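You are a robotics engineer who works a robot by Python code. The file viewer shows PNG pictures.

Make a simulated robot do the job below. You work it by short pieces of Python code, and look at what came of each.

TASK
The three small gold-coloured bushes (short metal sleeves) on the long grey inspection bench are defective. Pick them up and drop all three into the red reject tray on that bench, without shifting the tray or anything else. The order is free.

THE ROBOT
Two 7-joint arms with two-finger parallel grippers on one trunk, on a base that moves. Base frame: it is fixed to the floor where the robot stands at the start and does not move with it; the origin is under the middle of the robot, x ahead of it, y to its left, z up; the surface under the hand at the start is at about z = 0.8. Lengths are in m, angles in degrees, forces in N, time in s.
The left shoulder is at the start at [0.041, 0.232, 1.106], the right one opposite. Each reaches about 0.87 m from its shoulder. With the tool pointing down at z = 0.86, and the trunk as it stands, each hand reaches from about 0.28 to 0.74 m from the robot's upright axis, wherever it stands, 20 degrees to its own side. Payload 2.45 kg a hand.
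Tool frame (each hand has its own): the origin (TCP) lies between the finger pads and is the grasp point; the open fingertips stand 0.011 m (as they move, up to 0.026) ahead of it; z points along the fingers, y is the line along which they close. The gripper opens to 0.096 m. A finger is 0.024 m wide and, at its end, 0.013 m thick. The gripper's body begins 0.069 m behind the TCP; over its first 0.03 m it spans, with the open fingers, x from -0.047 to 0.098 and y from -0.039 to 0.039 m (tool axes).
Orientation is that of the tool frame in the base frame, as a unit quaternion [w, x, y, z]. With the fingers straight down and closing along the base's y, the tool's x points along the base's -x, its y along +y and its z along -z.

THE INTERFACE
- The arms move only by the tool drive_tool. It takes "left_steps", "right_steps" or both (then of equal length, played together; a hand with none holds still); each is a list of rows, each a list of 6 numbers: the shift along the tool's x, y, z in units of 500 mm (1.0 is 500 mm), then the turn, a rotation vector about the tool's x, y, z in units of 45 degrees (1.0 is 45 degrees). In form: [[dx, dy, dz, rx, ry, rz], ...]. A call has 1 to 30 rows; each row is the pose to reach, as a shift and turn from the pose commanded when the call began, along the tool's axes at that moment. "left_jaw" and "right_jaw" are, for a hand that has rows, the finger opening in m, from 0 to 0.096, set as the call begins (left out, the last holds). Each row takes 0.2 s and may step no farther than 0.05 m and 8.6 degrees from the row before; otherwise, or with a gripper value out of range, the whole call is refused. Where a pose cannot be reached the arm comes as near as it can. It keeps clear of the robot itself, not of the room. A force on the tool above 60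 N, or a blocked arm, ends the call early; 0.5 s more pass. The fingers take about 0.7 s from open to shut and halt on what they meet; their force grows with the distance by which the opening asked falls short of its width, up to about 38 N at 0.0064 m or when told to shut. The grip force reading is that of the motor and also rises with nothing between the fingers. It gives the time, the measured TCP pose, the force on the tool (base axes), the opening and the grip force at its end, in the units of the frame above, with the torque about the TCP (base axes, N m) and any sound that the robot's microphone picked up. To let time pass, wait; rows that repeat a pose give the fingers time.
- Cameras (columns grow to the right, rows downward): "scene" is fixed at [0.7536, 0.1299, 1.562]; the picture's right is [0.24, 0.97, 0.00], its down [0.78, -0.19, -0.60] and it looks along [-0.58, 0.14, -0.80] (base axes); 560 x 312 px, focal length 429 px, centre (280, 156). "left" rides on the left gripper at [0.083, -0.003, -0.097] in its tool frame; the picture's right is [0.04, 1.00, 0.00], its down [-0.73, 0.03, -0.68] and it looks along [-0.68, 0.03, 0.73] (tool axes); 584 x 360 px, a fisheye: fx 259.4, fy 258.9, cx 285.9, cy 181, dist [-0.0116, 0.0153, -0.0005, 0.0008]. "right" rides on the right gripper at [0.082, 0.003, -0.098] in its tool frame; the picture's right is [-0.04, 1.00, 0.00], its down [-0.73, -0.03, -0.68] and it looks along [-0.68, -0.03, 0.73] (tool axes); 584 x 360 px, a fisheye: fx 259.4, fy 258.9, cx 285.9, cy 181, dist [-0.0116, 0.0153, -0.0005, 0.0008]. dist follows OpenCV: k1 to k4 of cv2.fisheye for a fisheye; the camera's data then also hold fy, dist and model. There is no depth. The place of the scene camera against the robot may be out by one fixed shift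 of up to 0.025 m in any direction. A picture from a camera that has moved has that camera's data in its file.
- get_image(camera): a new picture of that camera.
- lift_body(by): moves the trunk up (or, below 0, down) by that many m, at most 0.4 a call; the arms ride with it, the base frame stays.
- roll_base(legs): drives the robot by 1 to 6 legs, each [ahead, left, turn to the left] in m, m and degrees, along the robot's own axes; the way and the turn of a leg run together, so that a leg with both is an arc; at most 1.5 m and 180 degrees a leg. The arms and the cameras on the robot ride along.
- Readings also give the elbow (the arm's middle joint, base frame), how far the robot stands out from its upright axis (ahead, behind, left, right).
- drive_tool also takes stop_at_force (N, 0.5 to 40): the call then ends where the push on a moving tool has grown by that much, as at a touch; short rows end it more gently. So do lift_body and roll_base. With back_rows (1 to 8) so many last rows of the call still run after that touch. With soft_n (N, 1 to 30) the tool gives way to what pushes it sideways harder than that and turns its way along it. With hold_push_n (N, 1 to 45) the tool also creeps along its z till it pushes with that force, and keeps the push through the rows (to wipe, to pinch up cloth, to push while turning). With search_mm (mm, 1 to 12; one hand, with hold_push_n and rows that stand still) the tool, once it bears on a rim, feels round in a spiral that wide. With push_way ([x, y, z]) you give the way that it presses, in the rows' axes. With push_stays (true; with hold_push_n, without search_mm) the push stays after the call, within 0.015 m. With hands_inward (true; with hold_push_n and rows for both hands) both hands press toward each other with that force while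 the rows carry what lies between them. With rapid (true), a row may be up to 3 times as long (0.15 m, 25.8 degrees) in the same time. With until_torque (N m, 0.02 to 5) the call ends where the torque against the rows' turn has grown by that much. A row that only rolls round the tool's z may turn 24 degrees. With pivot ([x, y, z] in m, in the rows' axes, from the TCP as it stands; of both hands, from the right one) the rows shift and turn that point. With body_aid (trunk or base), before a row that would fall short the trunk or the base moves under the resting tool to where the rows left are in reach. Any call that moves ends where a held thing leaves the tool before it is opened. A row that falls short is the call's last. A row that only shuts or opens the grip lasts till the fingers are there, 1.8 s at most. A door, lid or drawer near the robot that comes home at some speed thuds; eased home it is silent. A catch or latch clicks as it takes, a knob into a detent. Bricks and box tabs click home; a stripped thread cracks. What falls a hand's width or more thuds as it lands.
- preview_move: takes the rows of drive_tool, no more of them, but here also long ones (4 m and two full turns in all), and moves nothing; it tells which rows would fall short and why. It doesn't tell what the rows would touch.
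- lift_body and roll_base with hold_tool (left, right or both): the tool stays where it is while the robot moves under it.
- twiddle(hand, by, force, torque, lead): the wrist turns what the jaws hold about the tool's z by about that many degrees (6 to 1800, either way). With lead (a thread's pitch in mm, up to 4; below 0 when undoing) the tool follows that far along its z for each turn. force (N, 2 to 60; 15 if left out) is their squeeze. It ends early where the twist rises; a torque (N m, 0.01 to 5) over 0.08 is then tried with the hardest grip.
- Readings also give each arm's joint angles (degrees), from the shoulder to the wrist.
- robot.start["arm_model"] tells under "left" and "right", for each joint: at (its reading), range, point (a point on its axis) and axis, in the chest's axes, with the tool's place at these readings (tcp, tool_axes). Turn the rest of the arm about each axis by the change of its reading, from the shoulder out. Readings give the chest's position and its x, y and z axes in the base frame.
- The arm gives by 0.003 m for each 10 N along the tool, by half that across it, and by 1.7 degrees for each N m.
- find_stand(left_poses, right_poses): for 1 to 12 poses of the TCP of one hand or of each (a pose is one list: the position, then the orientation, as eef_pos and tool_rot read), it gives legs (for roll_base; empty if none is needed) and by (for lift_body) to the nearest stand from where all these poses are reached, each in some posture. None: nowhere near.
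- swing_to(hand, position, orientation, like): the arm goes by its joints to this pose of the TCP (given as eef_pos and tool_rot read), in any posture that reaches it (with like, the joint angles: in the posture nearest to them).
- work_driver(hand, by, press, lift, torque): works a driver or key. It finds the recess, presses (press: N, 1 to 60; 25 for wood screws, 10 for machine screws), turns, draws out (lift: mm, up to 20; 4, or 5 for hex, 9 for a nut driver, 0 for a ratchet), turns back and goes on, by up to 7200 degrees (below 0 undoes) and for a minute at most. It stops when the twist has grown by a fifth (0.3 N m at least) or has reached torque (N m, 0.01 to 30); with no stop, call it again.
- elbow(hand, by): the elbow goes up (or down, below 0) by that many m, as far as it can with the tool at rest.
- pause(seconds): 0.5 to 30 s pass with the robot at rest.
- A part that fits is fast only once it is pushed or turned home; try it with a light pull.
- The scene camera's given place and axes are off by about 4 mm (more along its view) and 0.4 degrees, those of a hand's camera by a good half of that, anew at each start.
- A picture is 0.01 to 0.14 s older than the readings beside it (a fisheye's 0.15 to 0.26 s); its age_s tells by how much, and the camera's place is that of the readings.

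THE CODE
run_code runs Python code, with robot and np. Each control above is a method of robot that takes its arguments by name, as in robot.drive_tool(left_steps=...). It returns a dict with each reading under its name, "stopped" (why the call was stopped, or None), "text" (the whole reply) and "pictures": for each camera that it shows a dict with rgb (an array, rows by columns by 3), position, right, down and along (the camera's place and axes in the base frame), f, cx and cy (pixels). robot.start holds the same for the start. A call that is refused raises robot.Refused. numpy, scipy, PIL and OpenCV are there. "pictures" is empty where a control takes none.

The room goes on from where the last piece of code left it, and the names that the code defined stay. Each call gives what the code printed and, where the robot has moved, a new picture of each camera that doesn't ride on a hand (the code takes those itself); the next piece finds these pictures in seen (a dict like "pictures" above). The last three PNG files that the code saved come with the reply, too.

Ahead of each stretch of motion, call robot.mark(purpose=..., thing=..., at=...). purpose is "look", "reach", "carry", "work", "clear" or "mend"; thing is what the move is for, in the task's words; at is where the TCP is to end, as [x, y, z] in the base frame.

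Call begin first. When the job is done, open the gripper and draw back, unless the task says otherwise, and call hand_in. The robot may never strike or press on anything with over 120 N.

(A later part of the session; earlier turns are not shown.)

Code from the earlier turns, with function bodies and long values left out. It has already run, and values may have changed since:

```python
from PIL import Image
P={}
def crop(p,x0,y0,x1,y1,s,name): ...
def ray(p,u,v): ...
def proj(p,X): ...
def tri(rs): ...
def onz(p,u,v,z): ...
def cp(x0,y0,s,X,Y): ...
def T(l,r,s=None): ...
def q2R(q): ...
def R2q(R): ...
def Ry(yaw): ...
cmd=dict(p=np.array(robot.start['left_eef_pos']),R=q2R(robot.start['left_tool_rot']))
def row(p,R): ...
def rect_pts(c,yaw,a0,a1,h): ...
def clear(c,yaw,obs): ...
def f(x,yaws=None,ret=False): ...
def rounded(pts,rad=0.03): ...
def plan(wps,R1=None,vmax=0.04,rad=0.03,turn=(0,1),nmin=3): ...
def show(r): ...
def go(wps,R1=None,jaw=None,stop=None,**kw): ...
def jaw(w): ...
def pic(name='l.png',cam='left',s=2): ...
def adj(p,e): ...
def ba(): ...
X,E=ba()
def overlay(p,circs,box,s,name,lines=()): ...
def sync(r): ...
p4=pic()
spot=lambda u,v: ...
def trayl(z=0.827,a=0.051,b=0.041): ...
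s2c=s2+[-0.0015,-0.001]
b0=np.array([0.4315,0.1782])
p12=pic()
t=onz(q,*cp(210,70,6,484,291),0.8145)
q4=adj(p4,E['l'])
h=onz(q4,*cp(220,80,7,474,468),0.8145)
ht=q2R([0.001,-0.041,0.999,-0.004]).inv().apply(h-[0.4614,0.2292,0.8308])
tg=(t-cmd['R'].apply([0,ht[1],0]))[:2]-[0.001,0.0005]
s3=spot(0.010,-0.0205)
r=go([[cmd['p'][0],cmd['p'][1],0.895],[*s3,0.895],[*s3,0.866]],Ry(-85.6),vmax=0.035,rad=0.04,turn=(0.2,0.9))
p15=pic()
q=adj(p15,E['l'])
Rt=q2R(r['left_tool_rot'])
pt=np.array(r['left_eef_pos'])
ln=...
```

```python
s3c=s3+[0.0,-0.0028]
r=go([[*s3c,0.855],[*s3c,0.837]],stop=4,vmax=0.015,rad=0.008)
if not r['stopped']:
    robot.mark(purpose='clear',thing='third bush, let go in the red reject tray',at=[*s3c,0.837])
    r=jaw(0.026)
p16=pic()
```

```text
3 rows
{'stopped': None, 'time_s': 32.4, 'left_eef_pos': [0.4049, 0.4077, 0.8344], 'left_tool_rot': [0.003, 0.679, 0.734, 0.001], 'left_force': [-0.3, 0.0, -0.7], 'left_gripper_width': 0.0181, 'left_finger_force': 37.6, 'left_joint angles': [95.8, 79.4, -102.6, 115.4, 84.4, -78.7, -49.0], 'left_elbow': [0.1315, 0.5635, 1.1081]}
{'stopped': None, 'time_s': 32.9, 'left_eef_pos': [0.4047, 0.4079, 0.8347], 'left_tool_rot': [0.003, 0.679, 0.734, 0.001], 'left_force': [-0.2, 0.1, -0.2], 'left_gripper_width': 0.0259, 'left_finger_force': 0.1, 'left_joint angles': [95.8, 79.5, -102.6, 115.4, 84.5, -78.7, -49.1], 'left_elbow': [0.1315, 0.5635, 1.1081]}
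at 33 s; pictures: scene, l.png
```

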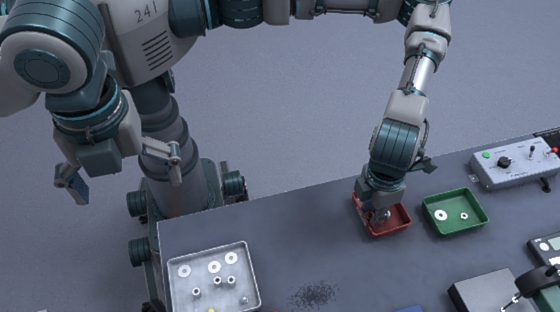

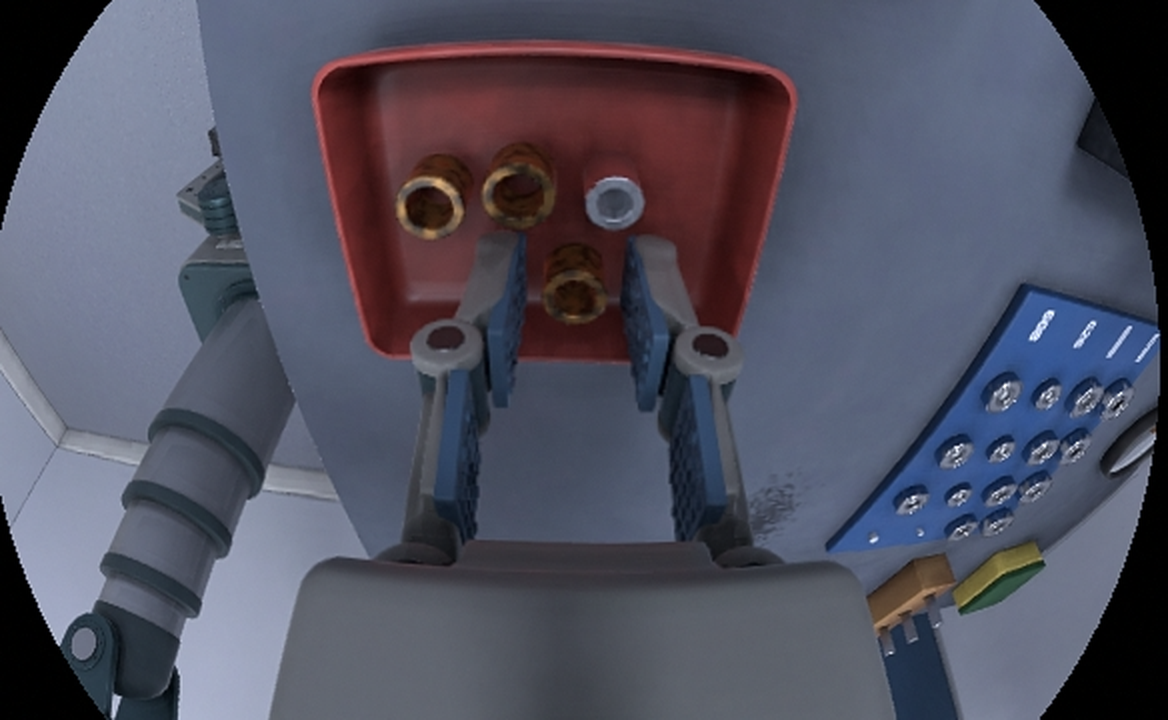

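```python
robot.mark(purpose='clear',thing='red reject tray',at=[0.375,0.41,1.02])
r=go([[*s3c,0.885]],vmax=0.025)
r=go([[s3c[0],s3c[1],0.93],[0.375,0.41,1.02]],jaw=0.096,vmax=0.04)
pe=pic('l.png'); se=robot.get_image(camera='scene')['pictures']['scene']; re=robot.get_image(camera='right')['pictures']['right']
def two(a,b,box,s,name):
    ims=[np.array(Image.fromarray(p['rgb']).crop(box).resize(((box[2]-box[0])*s,(box[3]-box[1])*s),Image.LANCZOS)) for p in (a,b)]
    Image.fromarray(np.vstack(ims)).save(name)
two(P['scene'],se,(150,120,560,312),3,'a.png'); two(P['right'],re,(260,0,584,240),3,'b.png')
```

```text
3 rows
{'stopped': None, 'time_s': 33.9, 'left_eef_pos': [0.4034, 0.4069, 0.8839], 'left_tool_rot': [0.003, 0.679, 0.734, 0.001], 'left_force': [0.1, -0.6, -0.4], 'left_gripper_width': 0.0259, 'left_finger_force': 0.0, 'left_joint angles': [99.4, 80.5, -98.2, 116.6, 88.4, -85.6, -49.5], 'left_elbow': [0.1248, 0.5689, 1.1152]}
5 rows
{'stopped': None, 'time_s': 35.5, 'left_eef_pos': [0.3756, 0.4117, 1.0197], 'left_tool_rot': [0.005, 0.679, 0.734, 0.0], 'left_force': [-0.1, 0.1, -0.1], 'left_gripper_width': 0.096, 'left_finger_force': 0.0, 'left_joint angles': [109.9, 82.7, -84.9, 118.2, 100.9, -105.7, -48.4], 'left_elbow': [0.1085, 0.5702, 1.136]}
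at 35 s; pictures: scene, l.png, a.png, b.png
```

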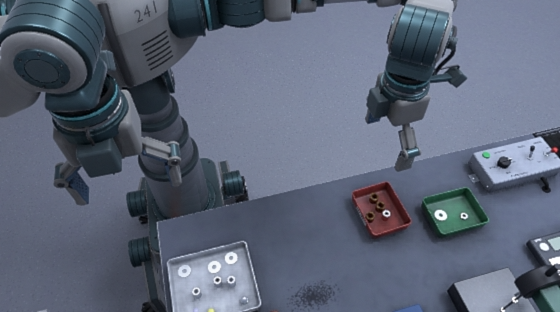

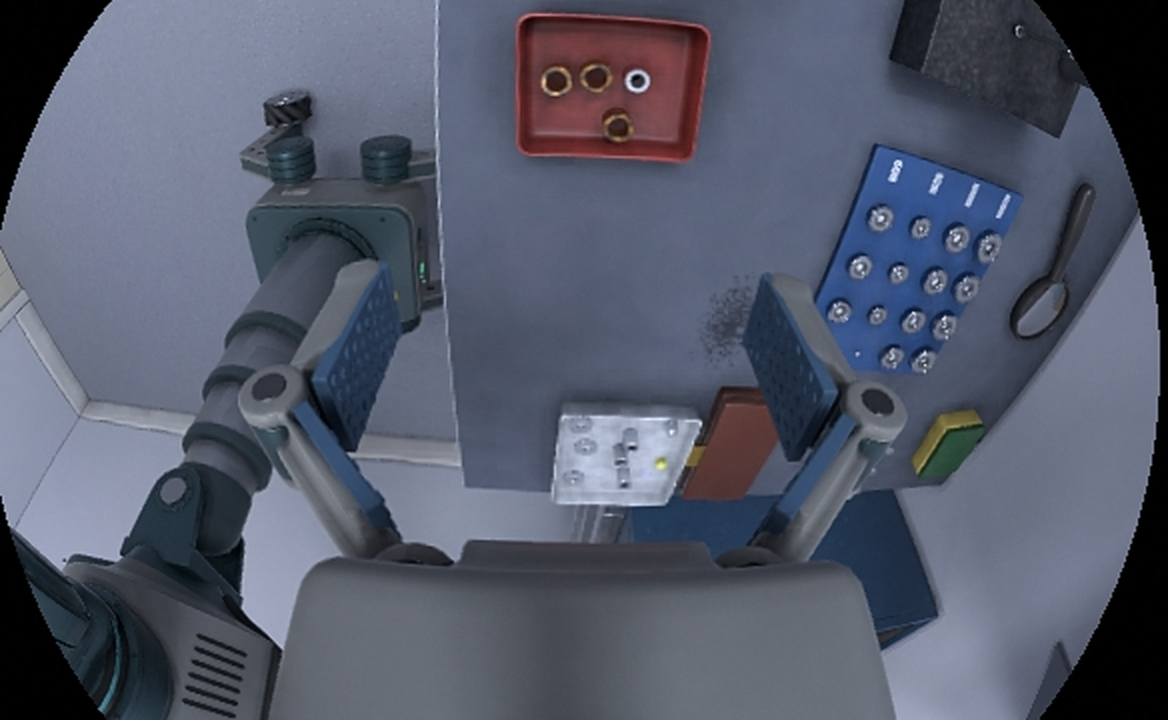

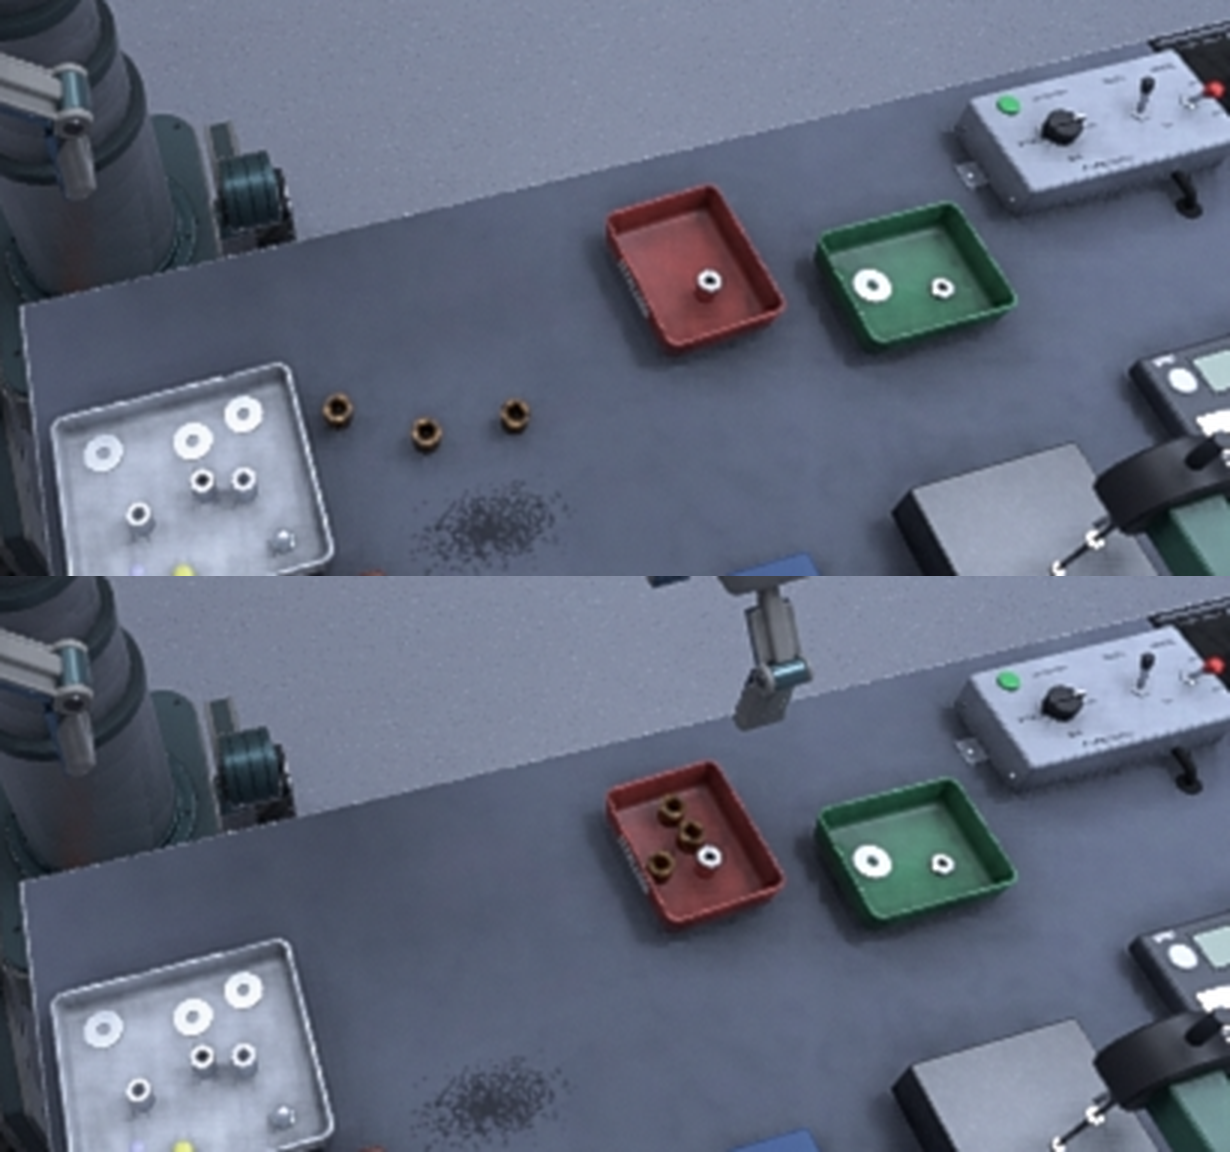

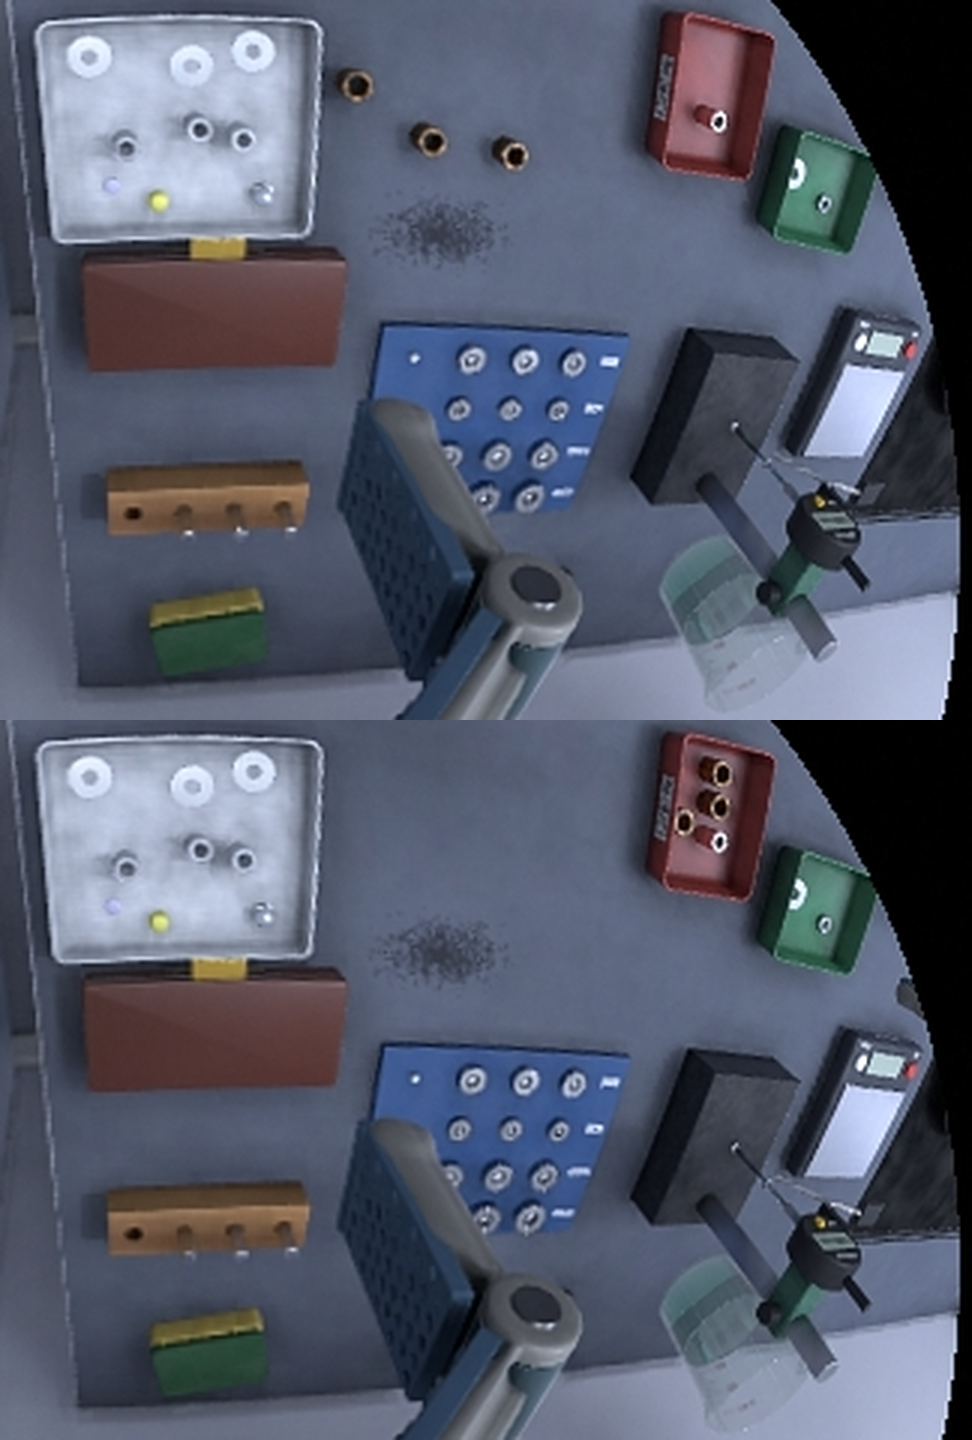

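Request:
hand_in()

```text
Handed in.
```

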